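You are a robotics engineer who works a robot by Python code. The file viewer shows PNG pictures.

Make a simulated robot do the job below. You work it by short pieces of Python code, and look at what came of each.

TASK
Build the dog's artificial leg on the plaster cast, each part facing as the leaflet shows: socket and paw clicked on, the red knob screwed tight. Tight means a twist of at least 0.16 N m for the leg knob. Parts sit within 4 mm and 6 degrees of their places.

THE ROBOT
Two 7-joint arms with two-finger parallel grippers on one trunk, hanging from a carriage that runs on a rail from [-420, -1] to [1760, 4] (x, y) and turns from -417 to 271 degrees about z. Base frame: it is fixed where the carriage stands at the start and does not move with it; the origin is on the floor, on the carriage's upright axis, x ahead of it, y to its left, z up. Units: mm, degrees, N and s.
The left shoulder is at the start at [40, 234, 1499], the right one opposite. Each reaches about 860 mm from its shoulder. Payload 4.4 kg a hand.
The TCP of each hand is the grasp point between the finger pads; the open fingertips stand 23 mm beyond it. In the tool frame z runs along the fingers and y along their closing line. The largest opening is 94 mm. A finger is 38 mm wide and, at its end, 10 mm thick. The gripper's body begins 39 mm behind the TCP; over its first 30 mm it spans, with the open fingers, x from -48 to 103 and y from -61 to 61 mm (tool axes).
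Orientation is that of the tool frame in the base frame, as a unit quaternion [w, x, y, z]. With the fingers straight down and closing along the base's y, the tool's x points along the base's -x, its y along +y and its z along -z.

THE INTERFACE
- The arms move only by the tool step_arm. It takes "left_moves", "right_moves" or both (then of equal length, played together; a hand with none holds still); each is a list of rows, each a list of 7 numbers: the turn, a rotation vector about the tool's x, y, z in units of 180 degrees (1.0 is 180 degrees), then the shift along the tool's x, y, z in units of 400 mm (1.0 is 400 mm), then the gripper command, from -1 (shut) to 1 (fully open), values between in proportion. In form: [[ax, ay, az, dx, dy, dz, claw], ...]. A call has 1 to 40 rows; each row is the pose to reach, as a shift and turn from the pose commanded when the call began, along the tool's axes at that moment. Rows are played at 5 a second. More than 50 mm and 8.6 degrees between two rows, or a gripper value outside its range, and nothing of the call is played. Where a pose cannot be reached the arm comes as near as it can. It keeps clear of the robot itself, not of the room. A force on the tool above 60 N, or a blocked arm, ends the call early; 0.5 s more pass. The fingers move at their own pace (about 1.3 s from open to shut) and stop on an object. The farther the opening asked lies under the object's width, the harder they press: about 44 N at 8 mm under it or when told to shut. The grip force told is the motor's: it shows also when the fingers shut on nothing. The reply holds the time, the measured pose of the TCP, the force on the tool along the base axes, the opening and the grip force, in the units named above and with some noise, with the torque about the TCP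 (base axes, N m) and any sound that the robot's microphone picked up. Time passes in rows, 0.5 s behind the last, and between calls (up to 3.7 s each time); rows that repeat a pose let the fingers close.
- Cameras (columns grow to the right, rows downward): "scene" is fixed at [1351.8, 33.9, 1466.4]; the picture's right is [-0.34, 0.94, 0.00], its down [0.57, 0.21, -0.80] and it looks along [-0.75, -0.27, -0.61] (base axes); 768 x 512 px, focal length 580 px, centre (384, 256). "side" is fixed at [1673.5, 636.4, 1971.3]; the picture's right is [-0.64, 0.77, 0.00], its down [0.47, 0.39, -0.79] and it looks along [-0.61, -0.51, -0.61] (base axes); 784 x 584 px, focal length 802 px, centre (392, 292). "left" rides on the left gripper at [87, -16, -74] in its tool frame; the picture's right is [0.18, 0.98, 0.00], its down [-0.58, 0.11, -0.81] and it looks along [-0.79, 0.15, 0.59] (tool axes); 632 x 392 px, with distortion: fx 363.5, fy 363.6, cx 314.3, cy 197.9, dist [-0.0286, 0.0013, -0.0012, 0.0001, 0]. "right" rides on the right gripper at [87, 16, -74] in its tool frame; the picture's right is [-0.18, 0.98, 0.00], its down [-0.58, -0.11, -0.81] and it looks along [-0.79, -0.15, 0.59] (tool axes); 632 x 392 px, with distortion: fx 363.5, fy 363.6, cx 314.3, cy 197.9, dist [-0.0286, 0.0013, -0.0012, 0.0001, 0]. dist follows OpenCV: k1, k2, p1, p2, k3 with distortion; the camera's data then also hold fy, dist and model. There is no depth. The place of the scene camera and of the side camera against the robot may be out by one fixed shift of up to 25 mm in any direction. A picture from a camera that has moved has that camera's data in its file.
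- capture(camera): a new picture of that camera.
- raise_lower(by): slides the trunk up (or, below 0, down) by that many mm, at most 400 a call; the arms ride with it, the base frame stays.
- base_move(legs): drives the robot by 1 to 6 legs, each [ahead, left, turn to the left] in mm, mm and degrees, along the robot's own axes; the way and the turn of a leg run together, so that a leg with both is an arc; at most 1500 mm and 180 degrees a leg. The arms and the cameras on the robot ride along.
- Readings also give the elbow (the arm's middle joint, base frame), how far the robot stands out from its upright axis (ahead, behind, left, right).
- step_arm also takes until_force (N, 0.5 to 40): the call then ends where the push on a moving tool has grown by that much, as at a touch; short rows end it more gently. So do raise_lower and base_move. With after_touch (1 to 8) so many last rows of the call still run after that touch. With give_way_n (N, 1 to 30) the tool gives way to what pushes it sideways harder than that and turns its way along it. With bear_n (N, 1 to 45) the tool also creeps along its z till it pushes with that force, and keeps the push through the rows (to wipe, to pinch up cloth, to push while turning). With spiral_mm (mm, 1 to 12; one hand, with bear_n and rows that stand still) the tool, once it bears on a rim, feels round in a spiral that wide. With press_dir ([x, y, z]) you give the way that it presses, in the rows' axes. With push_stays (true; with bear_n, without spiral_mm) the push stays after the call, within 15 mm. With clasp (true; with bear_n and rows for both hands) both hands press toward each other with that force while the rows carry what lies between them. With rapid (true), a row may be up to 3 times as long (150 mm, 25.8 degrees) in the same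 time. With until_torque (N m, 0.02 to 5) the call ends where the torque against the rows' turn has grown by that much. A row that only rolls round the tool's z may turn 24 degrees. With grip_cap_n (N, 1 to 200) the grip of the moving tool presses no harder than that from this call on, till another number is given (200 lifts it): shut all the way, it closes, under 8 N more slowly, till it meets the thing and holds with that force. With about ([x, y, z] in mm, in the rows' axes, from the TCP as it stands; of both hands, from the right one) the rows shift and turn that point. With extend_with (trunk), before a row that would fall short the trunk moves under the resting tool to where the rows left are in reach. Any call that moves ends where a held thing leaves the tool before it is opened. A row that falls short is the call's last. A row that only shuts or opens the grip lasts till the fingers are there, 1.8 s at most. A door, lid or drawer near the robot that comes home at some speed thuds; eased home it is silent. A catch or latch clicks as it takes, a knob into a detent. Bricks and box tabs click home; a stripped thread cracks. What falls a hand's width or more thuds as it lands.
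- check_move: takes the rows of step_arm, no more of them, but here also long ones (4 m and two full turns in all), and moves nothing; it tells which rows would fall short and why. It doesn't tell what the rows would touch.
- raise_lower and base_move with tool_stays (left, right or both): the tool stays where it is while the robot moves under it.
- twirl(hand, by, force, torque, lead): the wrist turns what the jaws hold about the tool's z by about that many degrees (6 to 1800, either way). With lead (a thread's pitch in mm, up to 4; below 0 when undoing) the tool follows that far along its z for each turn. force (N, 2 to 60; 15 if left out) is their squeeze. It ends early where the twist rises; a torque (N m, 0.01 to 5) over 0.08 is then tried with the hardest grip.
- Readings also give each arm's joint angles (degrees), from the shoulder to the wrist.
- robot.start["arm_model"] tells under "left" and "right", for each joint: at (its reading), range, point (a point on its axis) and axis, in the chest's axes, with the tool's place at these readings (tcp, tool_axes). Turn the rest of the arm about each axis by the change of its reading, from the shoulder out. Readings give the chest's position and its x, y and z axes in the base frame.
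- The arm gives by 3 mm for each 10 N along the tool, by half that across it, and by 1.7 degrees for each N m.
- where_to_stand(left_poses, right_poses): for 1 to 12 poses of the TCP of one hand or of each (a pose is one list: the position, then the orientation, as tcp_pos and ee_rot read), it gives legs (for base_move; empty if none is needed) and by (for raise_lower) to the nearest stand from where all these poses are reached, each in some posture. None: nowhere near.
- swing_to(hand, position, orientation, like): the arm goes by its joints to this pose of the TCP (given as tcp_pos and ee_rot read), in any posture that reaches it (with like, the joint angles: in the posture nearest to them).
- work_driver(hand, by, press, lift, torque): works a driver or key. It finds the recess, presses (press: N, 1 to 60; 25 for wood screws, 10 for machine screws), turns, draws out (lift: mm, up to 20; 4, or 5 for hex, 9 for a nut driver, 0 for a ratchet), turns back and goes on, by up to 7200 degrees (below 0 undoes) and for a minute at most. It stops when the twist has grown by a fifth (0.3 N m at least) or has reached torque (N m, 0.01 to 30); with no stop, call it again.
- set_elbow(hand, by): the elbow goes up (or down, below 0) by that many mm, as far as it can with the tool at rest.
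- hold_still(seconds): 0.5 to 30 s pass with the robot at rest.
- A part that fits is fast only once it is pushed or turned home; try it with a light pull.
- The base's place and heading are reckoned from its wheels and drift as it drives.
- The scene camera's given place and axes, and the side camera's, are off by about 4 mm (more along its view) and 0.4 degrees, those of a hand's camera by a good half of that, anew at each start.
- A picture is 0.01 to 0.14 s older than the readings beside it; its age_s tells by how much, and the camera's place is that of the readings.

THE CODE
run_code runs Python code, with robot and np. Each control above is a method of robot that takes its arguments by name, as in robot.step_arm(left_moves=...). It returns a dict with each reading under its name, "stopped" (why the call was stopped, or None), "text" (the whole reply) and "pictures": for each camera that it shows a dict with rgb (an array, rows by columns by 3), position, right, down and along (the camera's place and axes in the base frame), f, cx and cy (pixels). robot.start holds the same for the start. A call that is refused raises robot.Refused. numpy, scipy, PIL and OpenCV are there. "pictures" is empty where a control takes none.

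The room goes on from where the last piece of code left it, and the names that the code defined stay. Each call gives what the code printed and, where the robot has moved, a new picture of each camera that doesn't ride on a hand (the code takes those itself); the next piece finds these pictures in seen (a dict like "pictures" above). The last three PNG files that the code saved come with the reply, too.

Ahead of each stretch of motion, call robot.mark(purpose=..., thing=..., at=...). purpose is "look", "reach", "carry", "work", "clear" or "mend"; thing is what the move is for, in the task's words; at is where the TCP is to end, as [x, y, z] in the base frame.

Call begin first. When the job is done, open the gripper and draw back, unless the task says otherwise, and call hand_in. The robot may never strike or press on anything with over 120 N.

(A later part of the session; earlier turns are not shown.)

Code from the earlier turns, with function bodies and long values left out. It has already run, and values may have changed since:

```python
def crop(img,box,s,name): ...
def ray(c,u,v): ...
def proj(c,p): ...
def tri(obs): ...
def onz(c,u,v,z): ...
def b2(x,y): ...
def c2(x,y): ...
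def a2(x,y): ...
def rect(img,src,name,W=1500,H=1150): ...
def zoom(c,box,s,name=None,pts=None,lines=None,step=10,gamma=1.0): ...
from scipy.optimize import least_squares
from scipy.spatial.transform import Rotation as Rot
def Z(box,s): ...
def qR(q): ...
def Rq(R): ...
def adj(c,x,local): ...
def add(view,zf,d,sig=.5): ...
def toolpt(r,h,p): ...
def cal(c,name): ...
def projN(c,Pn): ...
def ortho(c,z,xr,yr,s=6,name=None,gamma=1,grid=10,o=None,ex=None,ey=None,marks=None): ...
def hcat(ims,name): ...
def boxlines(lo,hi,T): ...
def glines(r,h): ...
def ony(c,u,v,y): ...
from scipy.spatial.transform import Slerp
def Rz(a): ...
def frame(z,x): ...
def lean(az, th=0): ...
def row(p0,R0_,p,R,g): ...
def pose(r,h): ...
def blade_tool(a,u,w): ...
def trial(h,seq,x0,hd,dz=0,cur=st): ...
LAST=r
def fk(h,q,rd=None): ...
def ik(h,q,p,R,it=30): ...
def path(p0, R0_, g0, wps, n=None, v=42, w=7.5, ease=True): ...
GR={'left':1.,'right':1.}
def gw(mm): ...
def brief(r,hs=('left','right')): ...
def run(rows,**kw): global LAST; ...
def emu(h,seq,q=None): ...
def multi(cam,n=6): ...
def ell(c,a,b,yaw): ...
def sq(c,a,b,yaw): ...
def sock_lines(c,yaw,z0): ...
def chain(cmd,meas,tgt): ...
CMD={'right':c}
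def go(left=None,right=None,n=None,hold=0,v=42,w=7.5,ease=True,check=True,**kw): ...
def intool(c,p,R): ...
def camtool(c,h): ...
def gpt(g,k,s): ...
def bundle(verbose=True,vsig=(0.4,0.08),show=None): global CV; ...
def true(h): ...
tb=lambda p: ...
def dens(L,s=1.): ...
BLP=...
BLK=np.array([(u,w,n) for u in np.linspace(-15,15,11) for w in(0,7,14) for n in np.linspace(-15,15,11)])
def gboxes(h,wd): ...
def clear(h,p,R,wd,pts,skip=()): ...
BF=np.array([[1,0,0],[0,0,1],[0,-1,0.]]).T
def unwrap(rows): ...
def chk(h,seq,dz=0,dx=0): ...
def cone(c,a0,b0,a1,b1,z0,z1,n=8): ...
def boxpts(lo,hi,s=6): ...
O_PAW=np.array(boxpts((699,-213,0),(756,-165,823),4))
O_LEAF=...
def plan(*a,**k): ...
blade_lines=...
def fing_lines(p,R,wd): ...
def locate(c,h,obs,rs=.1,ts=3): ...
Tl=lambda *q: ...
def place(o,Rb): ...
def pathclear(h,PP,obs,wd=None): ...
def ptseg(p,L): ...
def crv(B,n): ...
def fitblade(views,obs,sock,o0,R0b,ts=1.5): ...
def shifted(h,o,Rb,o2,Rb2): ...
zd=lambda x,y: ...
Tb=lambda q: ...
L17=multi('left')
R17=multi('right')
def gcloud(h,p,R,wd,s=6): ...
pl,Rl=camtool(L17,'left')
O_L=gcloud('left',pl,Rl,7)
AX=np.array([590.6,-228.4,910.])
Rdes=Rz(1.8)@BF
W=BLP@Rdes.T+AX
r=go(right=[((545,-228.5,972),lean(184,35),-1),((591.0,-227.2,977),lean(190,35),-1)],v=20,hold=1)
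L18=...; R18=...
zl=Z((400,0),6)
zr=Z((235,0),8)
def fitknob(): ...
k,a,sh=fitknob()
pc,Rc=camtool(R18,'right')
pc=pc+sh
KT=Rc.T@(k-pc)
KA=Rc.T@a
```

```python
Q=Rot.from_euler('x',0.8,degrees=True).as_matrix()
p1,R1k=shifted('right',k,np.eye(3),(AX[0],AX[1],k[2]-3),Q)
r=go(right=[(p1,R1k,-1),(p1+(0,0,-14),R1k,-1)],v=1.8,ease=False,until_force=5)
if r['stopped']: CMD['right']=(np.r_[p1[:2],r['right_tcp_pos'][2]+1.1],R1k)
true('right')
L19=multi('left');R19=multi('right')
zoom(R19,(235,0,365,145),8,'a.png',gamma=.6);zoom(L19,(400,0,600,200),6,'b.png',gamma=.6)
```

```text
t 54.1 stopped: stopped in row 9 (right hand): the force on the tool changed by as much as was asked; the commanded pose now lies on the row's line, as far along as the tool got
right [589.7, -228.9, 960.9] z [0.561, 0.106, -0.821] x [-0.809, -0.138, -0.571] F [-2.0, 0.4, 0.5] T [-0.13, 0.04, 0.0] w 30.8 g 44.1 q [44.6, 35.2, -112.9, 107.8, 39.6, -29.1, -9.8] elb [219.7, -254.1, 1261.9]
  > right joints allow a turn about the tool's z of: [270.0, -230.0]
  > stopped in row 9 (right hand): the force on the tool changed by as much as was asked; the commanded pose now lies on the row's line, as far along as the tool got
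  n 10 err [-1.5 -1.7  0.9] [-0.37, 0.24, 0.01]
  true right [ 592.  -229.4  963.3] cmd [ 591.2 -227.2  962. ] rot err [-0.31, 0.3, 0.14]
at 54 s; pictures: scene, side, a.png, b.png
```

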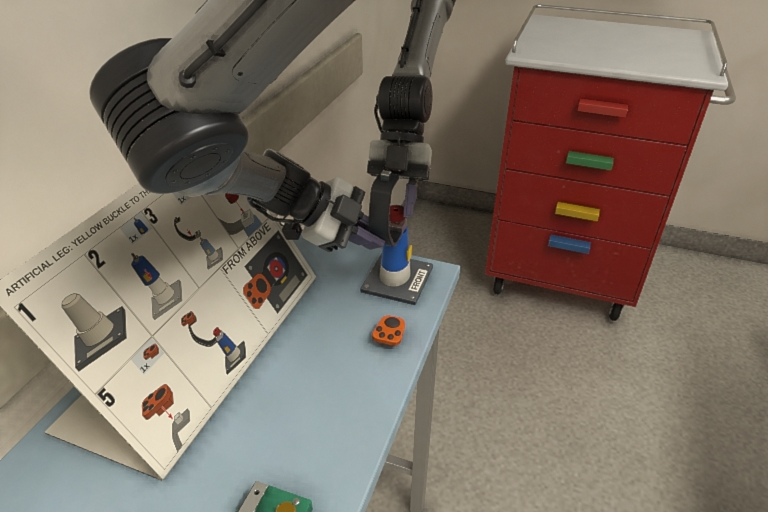

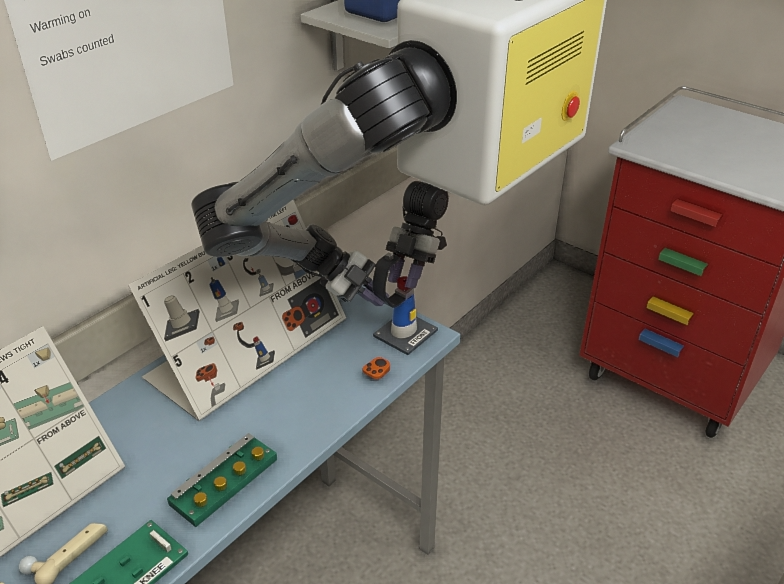

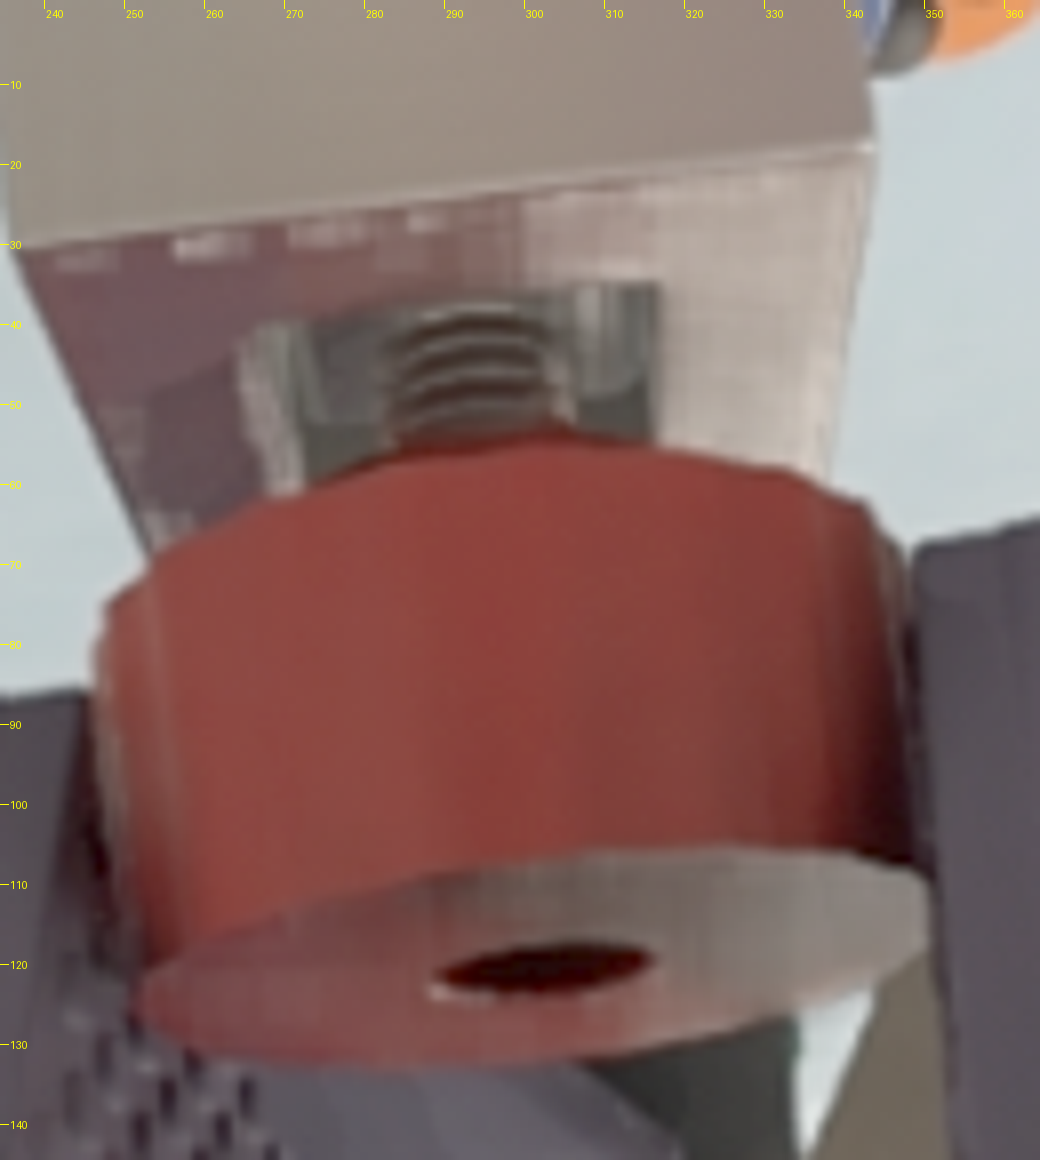

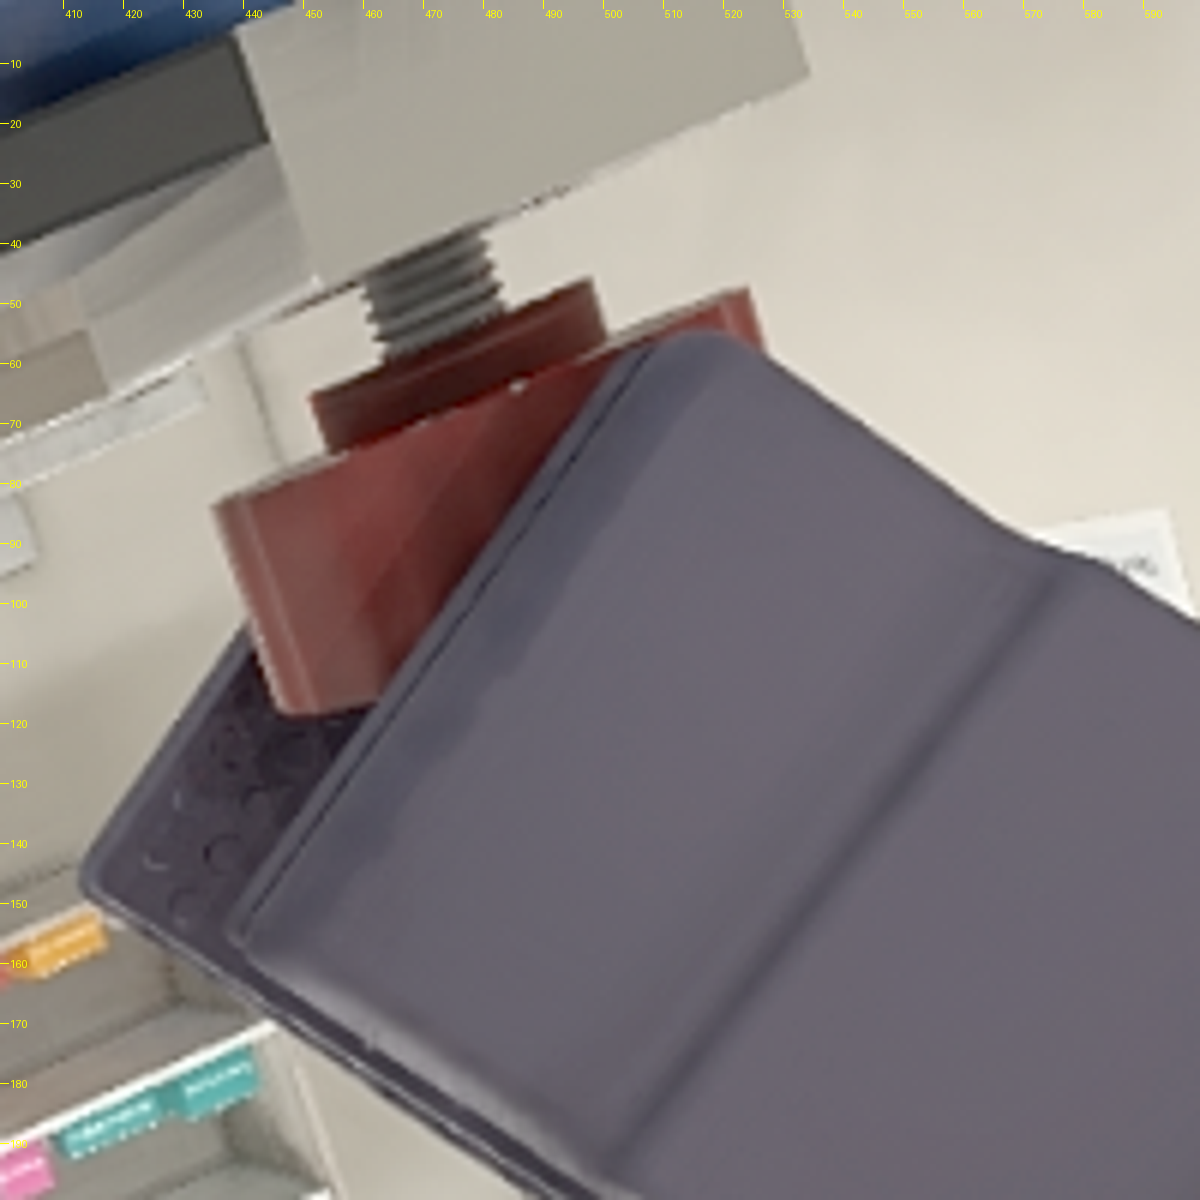

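```python
robot.mark(purpose='work',thing='red knob',at=[590.6,-228.4,957])
def arc(h,c,az0,az1,th,z0,z1,g0,g1=None,step=8,ecc=0.8,Q=np.eye(3),n=None,th1=None,c1=None):
    n=n or int(np.ceil(abs(az1-az0)/step+1.2));vel=np.ones(n)
    if n>3: vel[0]=vel[-1]=.55;vel[1]=vel[-2]=.9
    T=np.cumsum(vel)/vel.sum();out=[];c=np.array(c,float);c1=c if c1 is None else np.array(c1,float)
    for t in T:
        az=az0+(az1-az0)*t;a=np.radians(az);cc=c+(c1-c)*t
        out.append((np.array([cc[0]-ecc*np.cos(a),cc[1]-ecc*np.sin(a),z0+(z1-z0)*t]),Q@lean(az,th if th1 is None else th+(th1-th)*t),g0 if g1 is None else g0+(g1-g0)*t))
    return out
def play(check=True,**kw):
    PPs={h:kw.pop(h) for h in('left','right') if h in kw}
    rows={h+'_moves':unwrap([row(*CMD[h],*x) for x in P_]) for h,P_ in PPs.items()}
    if check:
        t=robot.check_move(**rows)['text']
        if 'every row is in reach' not in t: print('NOT RUN',t); return None
    r=run(rows,**kw)
    for h,P_ in PPs.items(): CMD[h]=P_[-1][:2]
    return r
Qk=Rot.from_euler('x',0.4,degrees=True).as_matrix()
KC=np.array([590.2,-227.3])
PPk=arc('right',KC,190,115,35,961.0,960.6,-1,Q=Qk,step=7)
print([clear('right',p,R,31,O_L)[0] for p,R,g in PPk],[clear('right',p,R,31,W)[0] for p,R,g in PPk])
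r=play(right=PPk+[PPk[-1]],until_torque=0.15)
true('right')
L20=multi('left');R20=multi('right')
zoom(R20,(205,0,395,145),6,'a.png',gamma=.6);zoom(L20,(400,0,600,200),6,'b.png',gamma=.6)
```

```text
[22.9, 25.3, 26.3, 24.2, 21.5, 18.3, 16.3, 15.3, 15.5, 15.6, 16.7, 17.0] [18.4, 19.0, 17.5, 16.0, 14.9, 14.2, 13.6, 13.4, 13.4, 13.8, 11.6, 9.2]
t 56.7 stopped: None
right [589.7, -228.8, 960.6] z [0.241, -0.51, -0.826] x [-0.346, 0.75, -0.564] F [0.7, 1.6, 2.4] T [0.06, -0.01, 0.03] w 30.8 g 44.1 q [-3.8, 29.4, -66.9, 112.6, -19.1, -60.3, 52.4] elb [255.6, -24.3, 1161.7]
  > right joints allow a turn about the tool's z of: [150.0, -290.0]
  true right [ 592.4 -228.5  962.9] cmd [ 590.5 -228.   960.6] rot err [0.26, 0.08, -0.14]
at 57 s; pictures: scene, side, a.png, b.png
```

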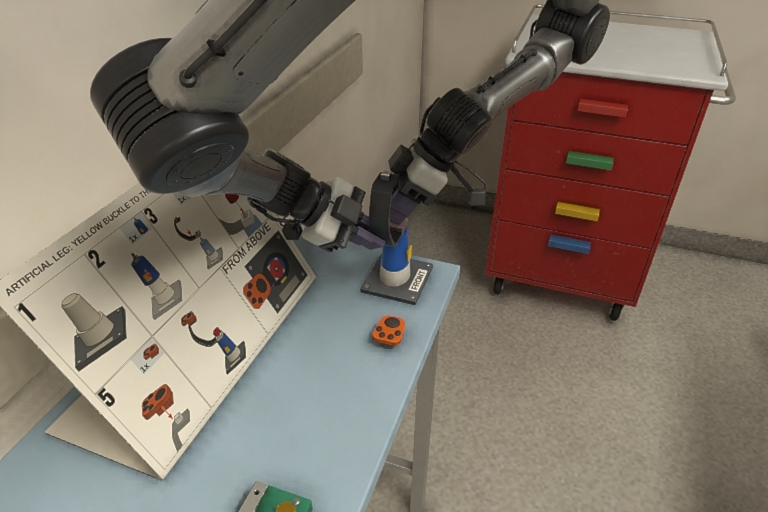

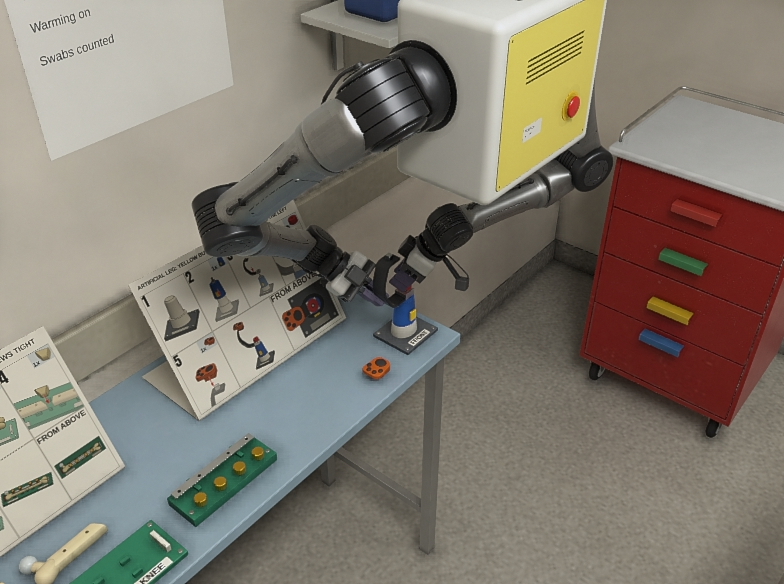

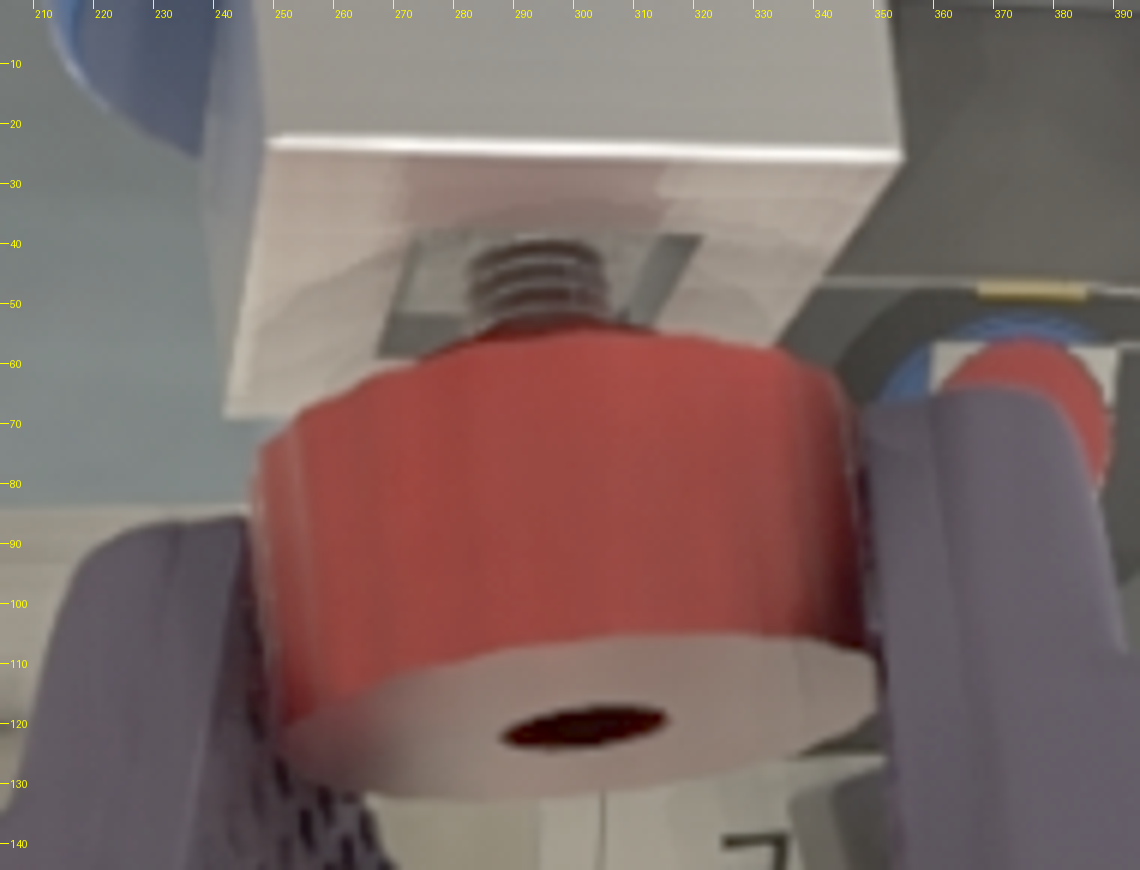

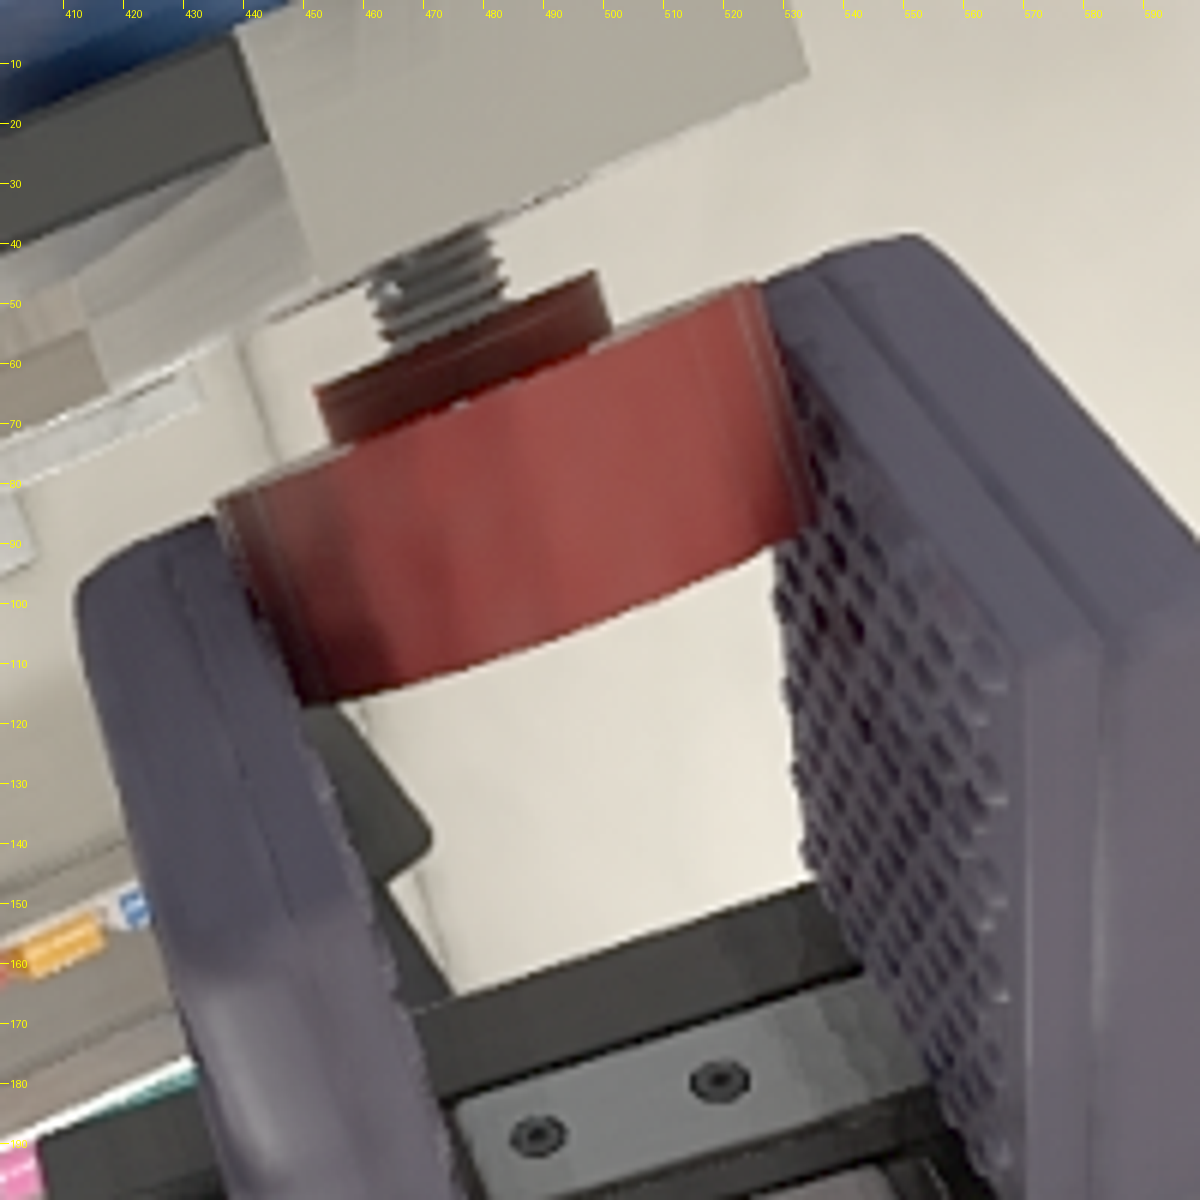

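```python
def kpose(az,th,zc,c=None,off=1.0):
    # finger corner at height zc, 'off' mm to the lean side of the axis
    c=KC if c is None else c;R=lean(az,th);a=np.radians(az)
    return np.r_[np.array(c)+off*np.array([np.cos(a),np.sin(a)]),zc]-R@np.array([19,0,23.]),R
print(kpose(115,35,931,off=1.6)[0])
WB=np.vstack([W,BLK@Rdes.T+AX])
for th in(40,45,50,55):
    print(th,[(az,clear('right',*kpose(az,th,932,AX[:2]),42,W)[0],clear('right',*kpose(az,th,928,AX[:2]),42,W)[0]) for az in(60,70,80,90,100,110)],clear('right',*kpose(250,th,928,AX[:2]),42,O_LEAF))
def emu2(h,seq,dz=0,q=None,show=True):
    q=np.array(LAST[h+'_joint angles'] if q is None else q);p0,R0_=fk(h,q)[:2]
    for p,R in seq:
        p=np.array(p)-(0,0,dz)
        for pp,RR,_ in path(p0,R0_,0,[(p,R,0)],ease=False): q=ik(h,q,pp,RR,10)
        p0,R0_=p,R;print('   ',round(np.degrees(np.arctan2(-R[1,2],-R[0,2]))%360),np.round(q),'elbow',np.round(fk(h,q)[2][3]+(0,0,dz)))
for th,dz in((45,0),(50,0),(50,-100)):
    print(th,dz);emu2('right',[kpose(az,th,931) for az in(120,150,180,200,220,240,180,120,80)],dz)
```

```text
[ 590.5 -228.   960.7]
40 [(60, -14.6, -12.4), (70, -9.7, -7.7), (80, -4.5, -2.3), (90, 1.2, 3.7), (100, 6.5, 8.6), (110, 12.7, 11.9)] (115.4, 'wrist')
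45 [(60, -8.6, -6.9), (70, -3.4, -1.2), (80, 2.2, 5.0), (90, 8.7, 11.0), (100, 14.7, 11.9), (110, 15.9, 11.9)] (103.5, 'wrist')
50 [(60, -2.9, -0.8), (70, 3.1, 6.1), (80, 9.4, 11.9), (90, 15.8, 11.8), (100, 15.8, 11.9), (110, 15.9, 11.9)] (93.9, 'wrist')
55 [(60, 3.5, 5.8), (70, 10.3, 10.8), (80, 15.0, 11.9), (90, 15.8, 11.8), (100, 15.8, 11.9), (110, 15.9, 11.9)] (86.5, 'wrist')
45 0
    120 [ -6.  32. -67. 111. -31. -47.  57.] elbow [ 240.  -10. 1169.]
    150 [ 13.  40. -84. 110. -10. -32.  37.] elbow [ 194. -104. 1204.]
    180 [  42.   38. -115.  107.   15.  -15.   17.] elbow [ 204. -236. 1262.]
    200 [  61.   26. -138.  102.   25.   -2.   11.] elbow [ 266. -328. 1316.]
    220 [  72.   11. -154.   97.   23.   12.   14.] elbow [ 355. -379. 1359.]
    240 [  75.   -1. -161.   92.   10.   22.   22.] elbow [ 425. -391. 1378.]
    180 [  45.   37. -118.  107.    8.  -15.   26.] elbow [ 208. -247. 1268.]
    120 [ -5.  33. -69. 111. -32. -48.  59.] elbow [ 237.  -18. 1170.]
    80 [-17.  16. -57. 105. -50. -70.  79.] elbow [ 337.   54. 1145.]
50 0
    120 [ -9.  32. -66. 109. -40. -42.  62.] elbow [ 239.    4. 1171.]
    150 [ 11.  41. -84. 109. -19. -25.  45.] elbow [ 190.  -96. 1206.]
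    180 [  43.   39. -116.  105.    1.   -8.   31.] elbow [ 201. -235. 1264.]
    200 [  59.   28. -136.  100.    5.    5.   30.] elbow [ 255. -317. 1308.]
    220 [  68.   17. -147.   95.   -1.   17.   33.] elbow [ 321. -363. 1340.]
    240 [  71.    8. -151.   89.  -14.   29.   38.] elbow [ 375. -379. 1353.]
    180 [  45.   38. -119.  105.  -12.   -8.   45.] elbow [ 204. -244. 1268.]
    120 [ -3.  34. -73. 109. -41. -46.  69.] elbow [ 230.  -26. 1174.]
    80 [-15.  17. -61. 103. -56. -71.  86.] elbow [ 329.   43. 1144.]
50 -100
    120 [ -7.  36. -68. 128. -31. -57.  53.] elbow [ 216.   -9. 1083.]
    150 [ 12.  46. -80. 128.  -6. -39.  34.] elbow [ 163.  -99. 1129.]
    180 [  45.   47. -109.  123.   26.  -21.    7.] elbow [ 161. -225. 1197.]
    200 [  71.   33. -137.  118.   46.   -4.   -7.] elbow [ 225. -336. 1275.]
    220 [  86.   11. -157.  113.   43.   15.   -1.] elbow [ 351. -403. 1346.]
    240 [  90.   -2. -163.  107.   26.   27.   11.] elbow [ 433. -410. 1370.]
    180 [  48.   46. -113.  123.   21.  -20.   14.] elbow [ 164. -237. 1204.]
    120 [ -6.  37. -69. 128. -31. -57.  54.] elbow [ 214.  -14. 1084.]
    80 [-18.  17. -60. 122. -54. -80.  70.] elbow [ 330.   64. 1049.]
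at 57 s; pictures: none, as the robot has not moved
```

```python
p,R=CMD['left'];off=pl-p
sl=Slerp([0,1],Rot.from_matrix([R,lean(0,12)]))
LW=[(p+(14,-27,36),R,gw(22)),(p+(75,-25,70),sl(.35).as_matrix(),gw(40)),((795,-235,1000),lean(0,12),gw(60)),((800,-175,930),lean(90,25),gw(72))]
GR['left']=gw(22)
rows,PP=plan(left=LW,base=CMD,v=26,w=8)
pr,Rr=camtool(R20,'right');O_R=gcloud('right',pr,Rr,31)
PPl=[(a+off*(i<8),b,g) for i,(a,b,g) in enumerate(PP['left'])]
print([clear('left',a,b,(g+1)*47,WB)[0] for a,b,g in [(pl,R,gw(22))]+PPl])
pathclear('left',PPl,{'leaf':O_LEAF,'right':O_R,'paw':O_PAW});print(clear('left',pl,R,22,O_R),len(PPl))
print(robot.check_move(**rows)['text'])
emu('left',[a[:2] for a in LW])
GR['left']=-1
```

```text
[5.8, 5.0, 3.6, 9.7, 9.1, 13.1, 20.7, 29.6, 37.4, 42.6, 50.1, 57.7, 65.4, 72.9, 80.1, 86.9, 93.0, 91.3, 87.6, 83.5, 79.9, 76.8, 74.4, 73.1, 72.9, 73.4, 74.4, 75.8, 76.4, 76.8]
   left leaf (26.2, 'cam') row 1 of 29
   left right (6.7, 'f+') row 0 of 29
   left paw (78.1, 'f-') row 28 of 29
(9.1, 'f+') 29
every row is in reach
[ 675.  -275.4  979.1] [  52.   21. -109.   83.  114.  -59. -149.] elbow [ 988. -316. 1270.]
[ 736.  -273.4 1013.1] [  56.   37. -112.  104.   96.  -41. -102.] elbow [1083. -297. 1316.]
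(795, -235, 1000) [ 37.  47. -99. 122.  32. -62.  -2.] elbow [1132. -206. 1276.]
(800, -175, 930) [ -6.  39. -71. 114. -19. -70.  82.] elbow [1094.  -20. 1191.]
at 57 s; pictures: scene, side
```

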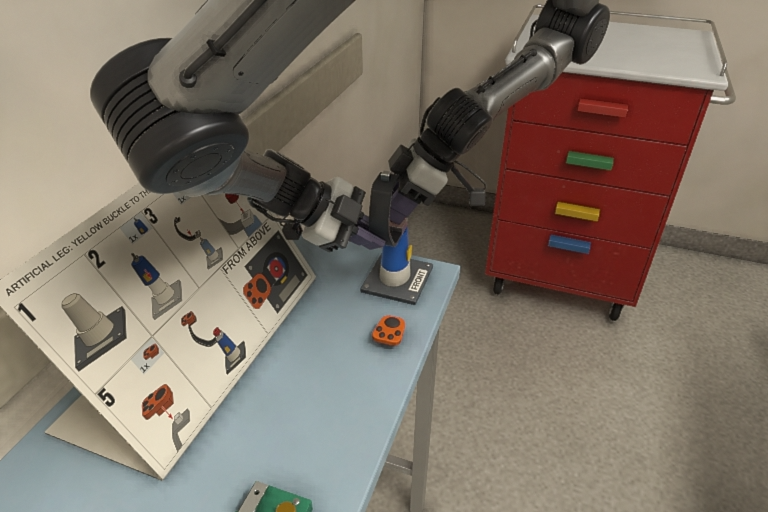

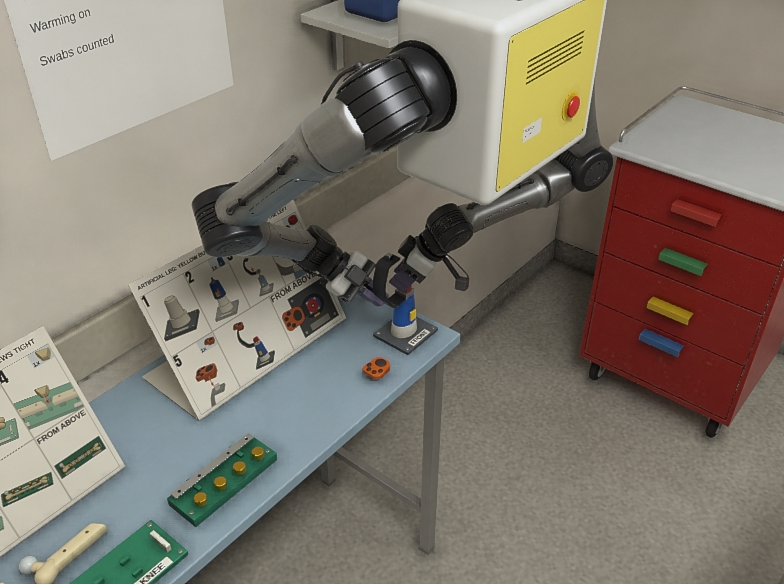

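```python
LW=[(p+(7,-27,19),R,gw(21)),(p+(70,-28,62),sl(.3).as_matrix(),gw(36)),((795,-235,1000),lean(0,12),gw(60)),((800,-175,930),lean(90,25),gw(72))]
GR['left']=gw(21)
rows,PP=plan(left=LW,base=CMD,v=26,w=8)
PPl=[(a+off*(i<8),b,g) for i,(a,b,g) in enumerate(PP['left'])]
cl=[clear('left',a,b,(g+1)*47,WB)[0] for a,b,g in [(pl,R,gw(21))]+PPl];print(cl)
pathclear('left',PPl,{'leaf':O_LEAF,'right':O_R})
if min(cl)>4.5:
    robot.mark(purpose='clear',thing='blade',at=[800,-175,930])
    r=play(left=[(p,R,gw(21))]+PP['left'])
    S21=multi('scene');D21=multi('side');R21=multi('right')
    Tb=lambda q:AX+Rdes@q
    hcat([zoom(cal(S21,'scene'),(360,160,415,257),12,gamma=.6,lines=blade_lines(Tb)),zoom(cal(D21,'side'),(365,240,420,317),12,gamma=.6,lines=blade_lines(Tb))],'b.png')
    zoom(R21,(205,0,395,145),6,'a.png',gamma=.6)
```

```text
[5.4, 5.2, 7.3, 10.7, 11.6, 18.8, 28.5, 36.6, 44.2, 49.3, 56.9, 64.4, 71.8, 79.0, 85.7, 91.8, 92.0, 88.4, 84.1, 80.1, 76.9, 74.4, 72.7, 72.4, 73.0, 74.1, 75.7, 76.4, 76.8]
   left leaf (18.2, 'cam') row 1 of 28
   left right (7.8, 'f+') row 0 of 28
t 63.4 stopped: None
left [803.2, -175.0, 927.6] z [-0.009, -0.424, -0.906] x [-0.005, 0.906, -0.424] F [0.2, -0.2, 0.1] T [0.01, -0.01, 0.03] w 71.1 g 0.0 q [0.4, 40.7, -79.3, 113.5, -18.5, -70.3, 88.4] elb [1102.9, -50.0, 1196.9]
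  > left joints allow a turn about the tool's z of: [310.0, -160.0]
at 63 s; pictures: scene, side, b.png, a.png
```

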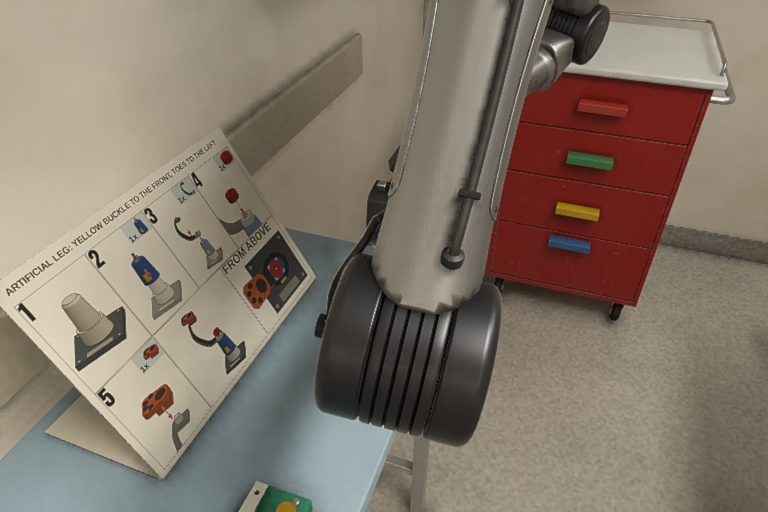

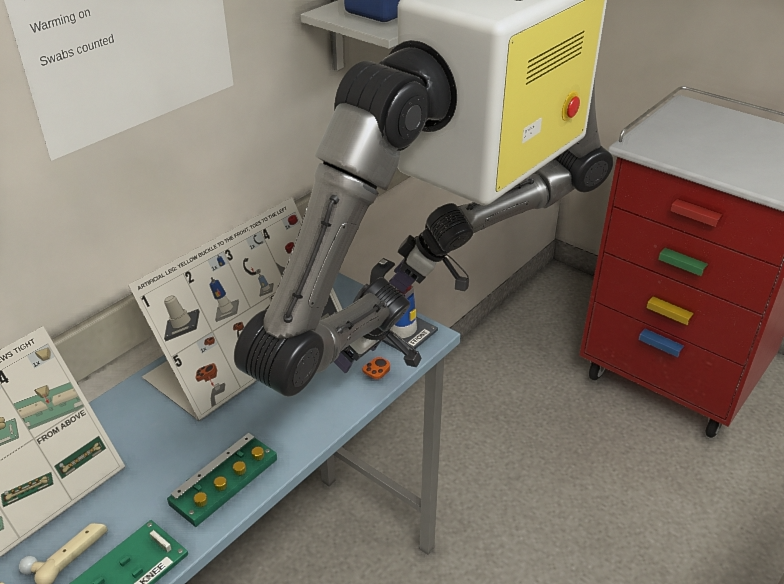

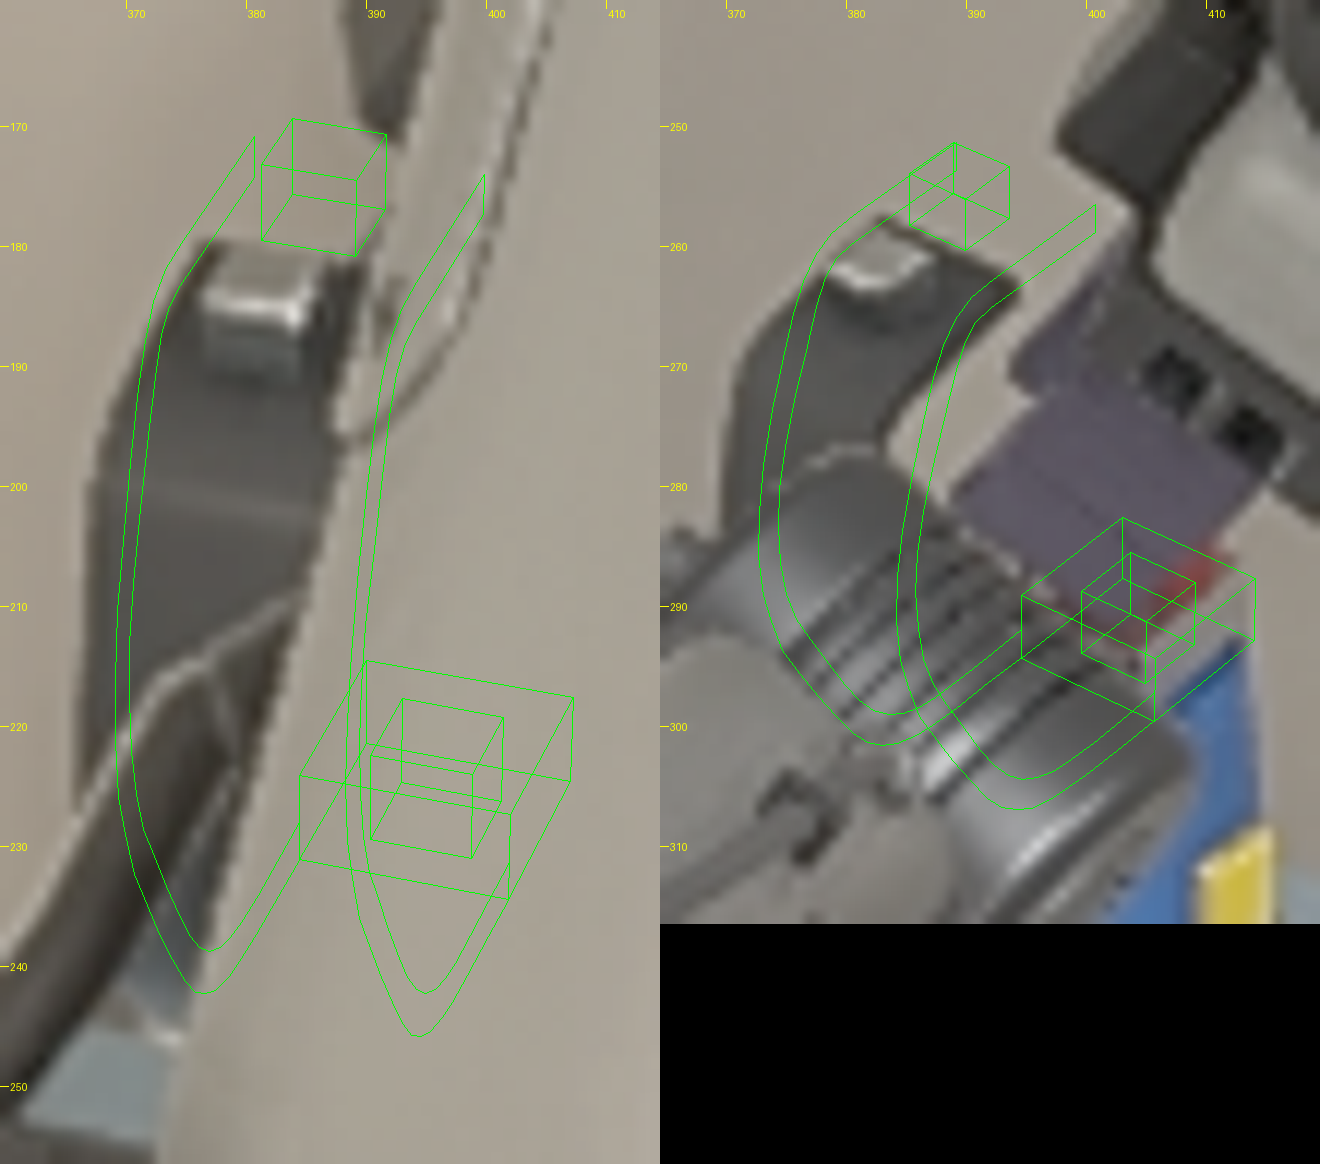

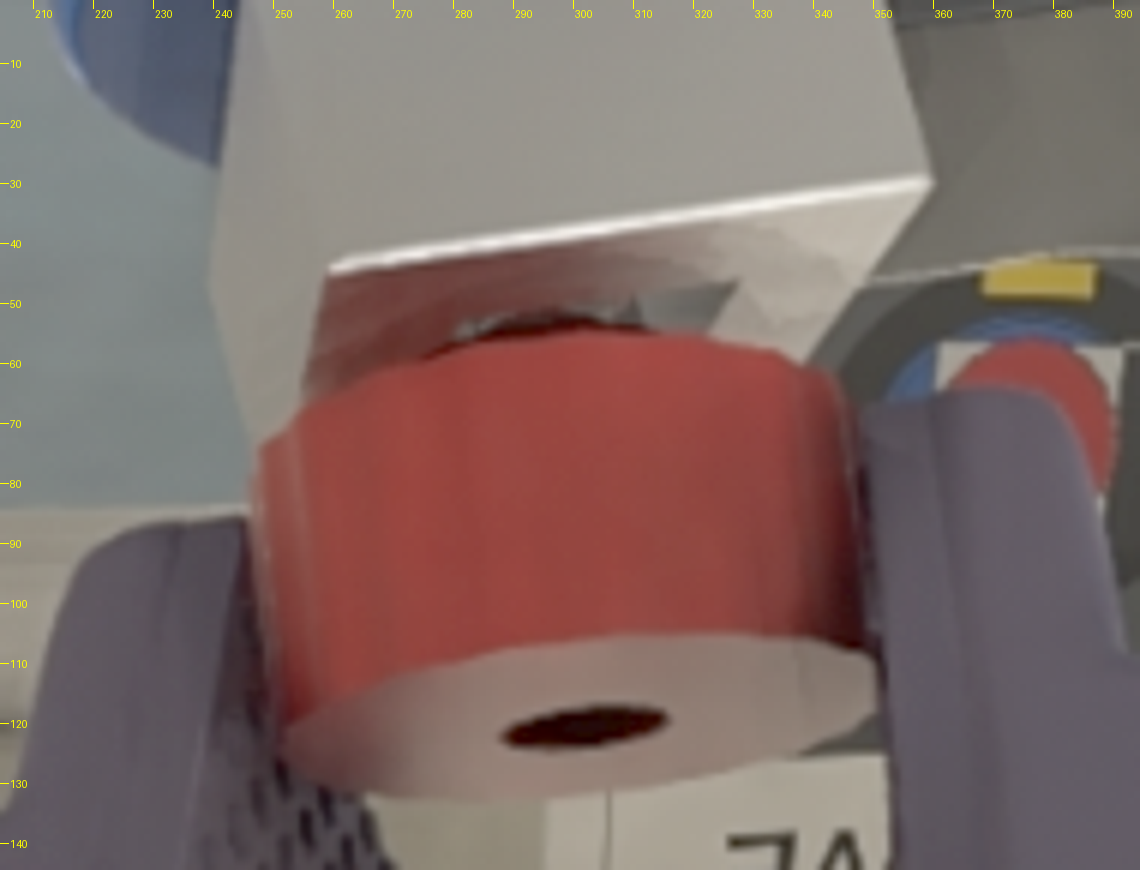

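```python
KC=np.array([590.2,-227.2]);KS={'az':115,'th':35,'zc':930.9,'hub':928.5,'turn':75}
def karc(az0,az1,th0,th1,z0,z1,g,step=8.2,ease=True):
    n=int(np.ceil(np.hypot(az1-az0,th1-th0)/step+(1.1 if ease else 0)));vel=np.ones(n)
    if ease and n>3: vel[0]=vel[-1]=.55;vel[1]=vel[-2]=.9
    out=[]
    for t in np.cumsum(vel)/vel.sum():
        p,R=kpose(az0+(az1-az0)*t,th0+(th1-th0)*t,z0+(z1-z0)*t);c=np.r_[KC,z0+8]
        out.append((c+Qk@(p-c),Qk@R,g))
    return out
PITCH=1.4
def back(az=190,th=50):
    z=KS['hub']+4.0
    r=play(right=[(*CMD['right'],gw(41))]+karc(KS['az'],az,KS['th'],th,KS['zc'],z,gw(41)))
    KS.update(az=az,th=th,zc=z);return r
def stroke(az=80,step=8.2,tq=0.12,g=gw(27),close=True,ease=True):
    dz=PITCH*(KS['az']-az)/360;P_=karc(KS['az'],az,KS['th'],KS['th'],KS['zc'],KS['zc']-dz,g,step,ease)
    r=play(right=([(*CMD['right'],g)] if close else [])+P_,until_torque=tq)
    R=qR(r['right_ee_rot']);a=np.degrees(np.arctan2(-R[1,2],-R[0,2]))%360
    a=az if not r['stopped'] else a
    dz=PITCH*(KS['az']-a)/360;KS['turn']+=KS['az']-a;KS['hub']-=dz;KS['zc']-=dz;KS['az']=a
    if r['stopped']: CMD['right']=karc(a+.01,a,KS['th'],KS['th'],KS['zc'],KS['zc'],g,ease=False)[-1][:2]
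    print('  ',{k:round(v,2) for k,v in KS.items()});return r
robot.mark(purpose='work',thing='red knob',at=[590.6,-228.4,957])
r=back()
R22=multi('right',3);zoom(R22,(205,0,395,145),6,'a.png',gamma=.6)
```

```text
t 67.2 stopped: None
right [582.9, -231.4, 963.8] z [0.751, 0.136, -0.646] x [-0.637, -0.108, -0.763] F [0.0, -0.1, -1.1] T [0.0, -0.01, 0.0] w 40.5 g 0.1 q [52.3, 34.1, -126.3, 102.9, 25.5, -2.4, 8.4] elb [222.4, -281.0, 1285.6]
  > right joints allow a turn about the tool's z of: [230.0, -290.0]
at 67 s; pictures: scene, side, a.png
```

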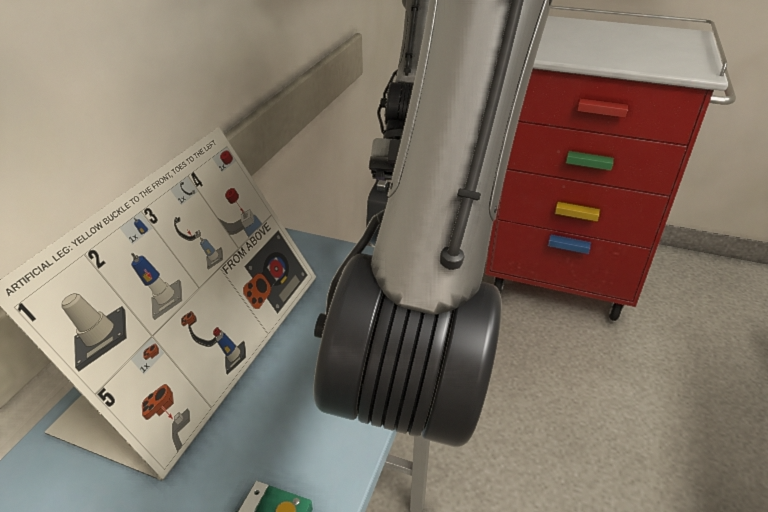

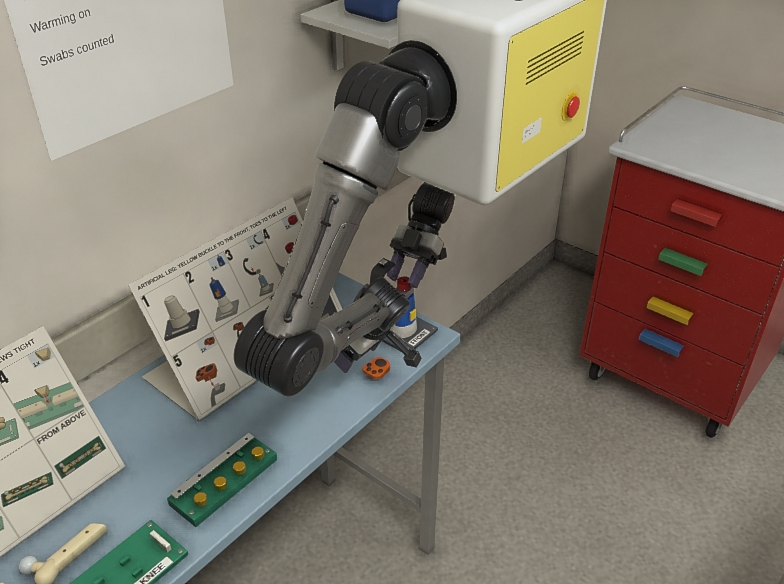

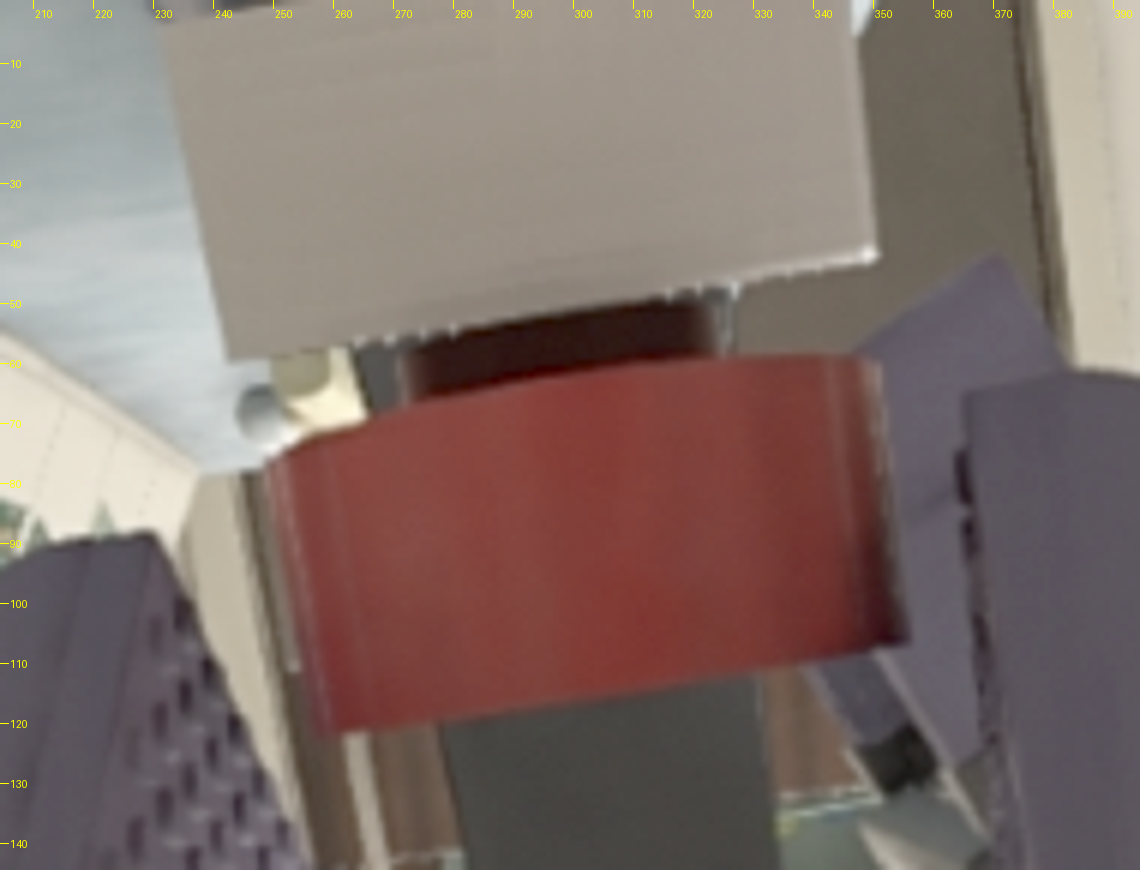

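```python
KC=np.array([590.3,-226.8]);KS['zc']-=0.7;KS['hub']-=0.7
def stroke(az=80,step=8.2,tq=0.12,g=gw(27),close=True,ease=True,pre=False):
    dz=PITCH*(KS['az']-az)/360;P_=karc(KS['az'],az,KS['th'],KS['th'],KS['zc'],KS['zc']-dz,g,step,ease)
    here=karc(KS['az']+.01,KS['az'],KS['th'],KS['th'],KS['zc'],KS['zc'],g,ease=False)[-1]
    first=([(*here[:2],gw(35)),here] if pre else [(*CMD['right'],g)]) if close else []
    r=play(right=first+P_,until_torque=tq)
    R=qR(r['right_ee_rot']);a=np.degrees(np.arctan2(-R[1,2],-R[0,2]))%360
    a=az if not r['stopped'] else a
    dz=PITCH*(KS['az']-a)/360;KS['turn']+=KS['az']-a;KS['hub']-=dz;KS['zc']-=dz;KS['az']=a
    if r['stopped']: CMD['right']=karc(a+.01,a,KS['th'],KS['th'],KS['zc'],KS['zc'],g,ease=False)[-1][:2]
    print('  ',{k:round(v,2) for k,v in KS.items()});return r
r=stroke(pre=True)
R23=multi('right',3);zoom(R23,(205,0,395,145),6,'a.png',gamma=.6)
```

```text
t 71.5 stopped: None
right [591.0, -223.6, 961.8] z [-0.134, -0.751, -0.646] x [0.109, 0.637, -0.763] F [4.1, -0.7, 4.0] T [-0.07, -0.1, 0.03] w 30.5 g 17.3 q [-37.8, -6.8, -27.2, 103.7, -68.4, -38.0, 63.5] elb [473.6, 165.2, 1190.9]
  > right joints allow a turn about the tool's z of: [0.0, -320.0]
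   {'az': 80, 'th': 50, 'zc': 931.37, 'hub': 927.37, 'turn': 185}
at 72 s; pictures: scene, side, a.png
```

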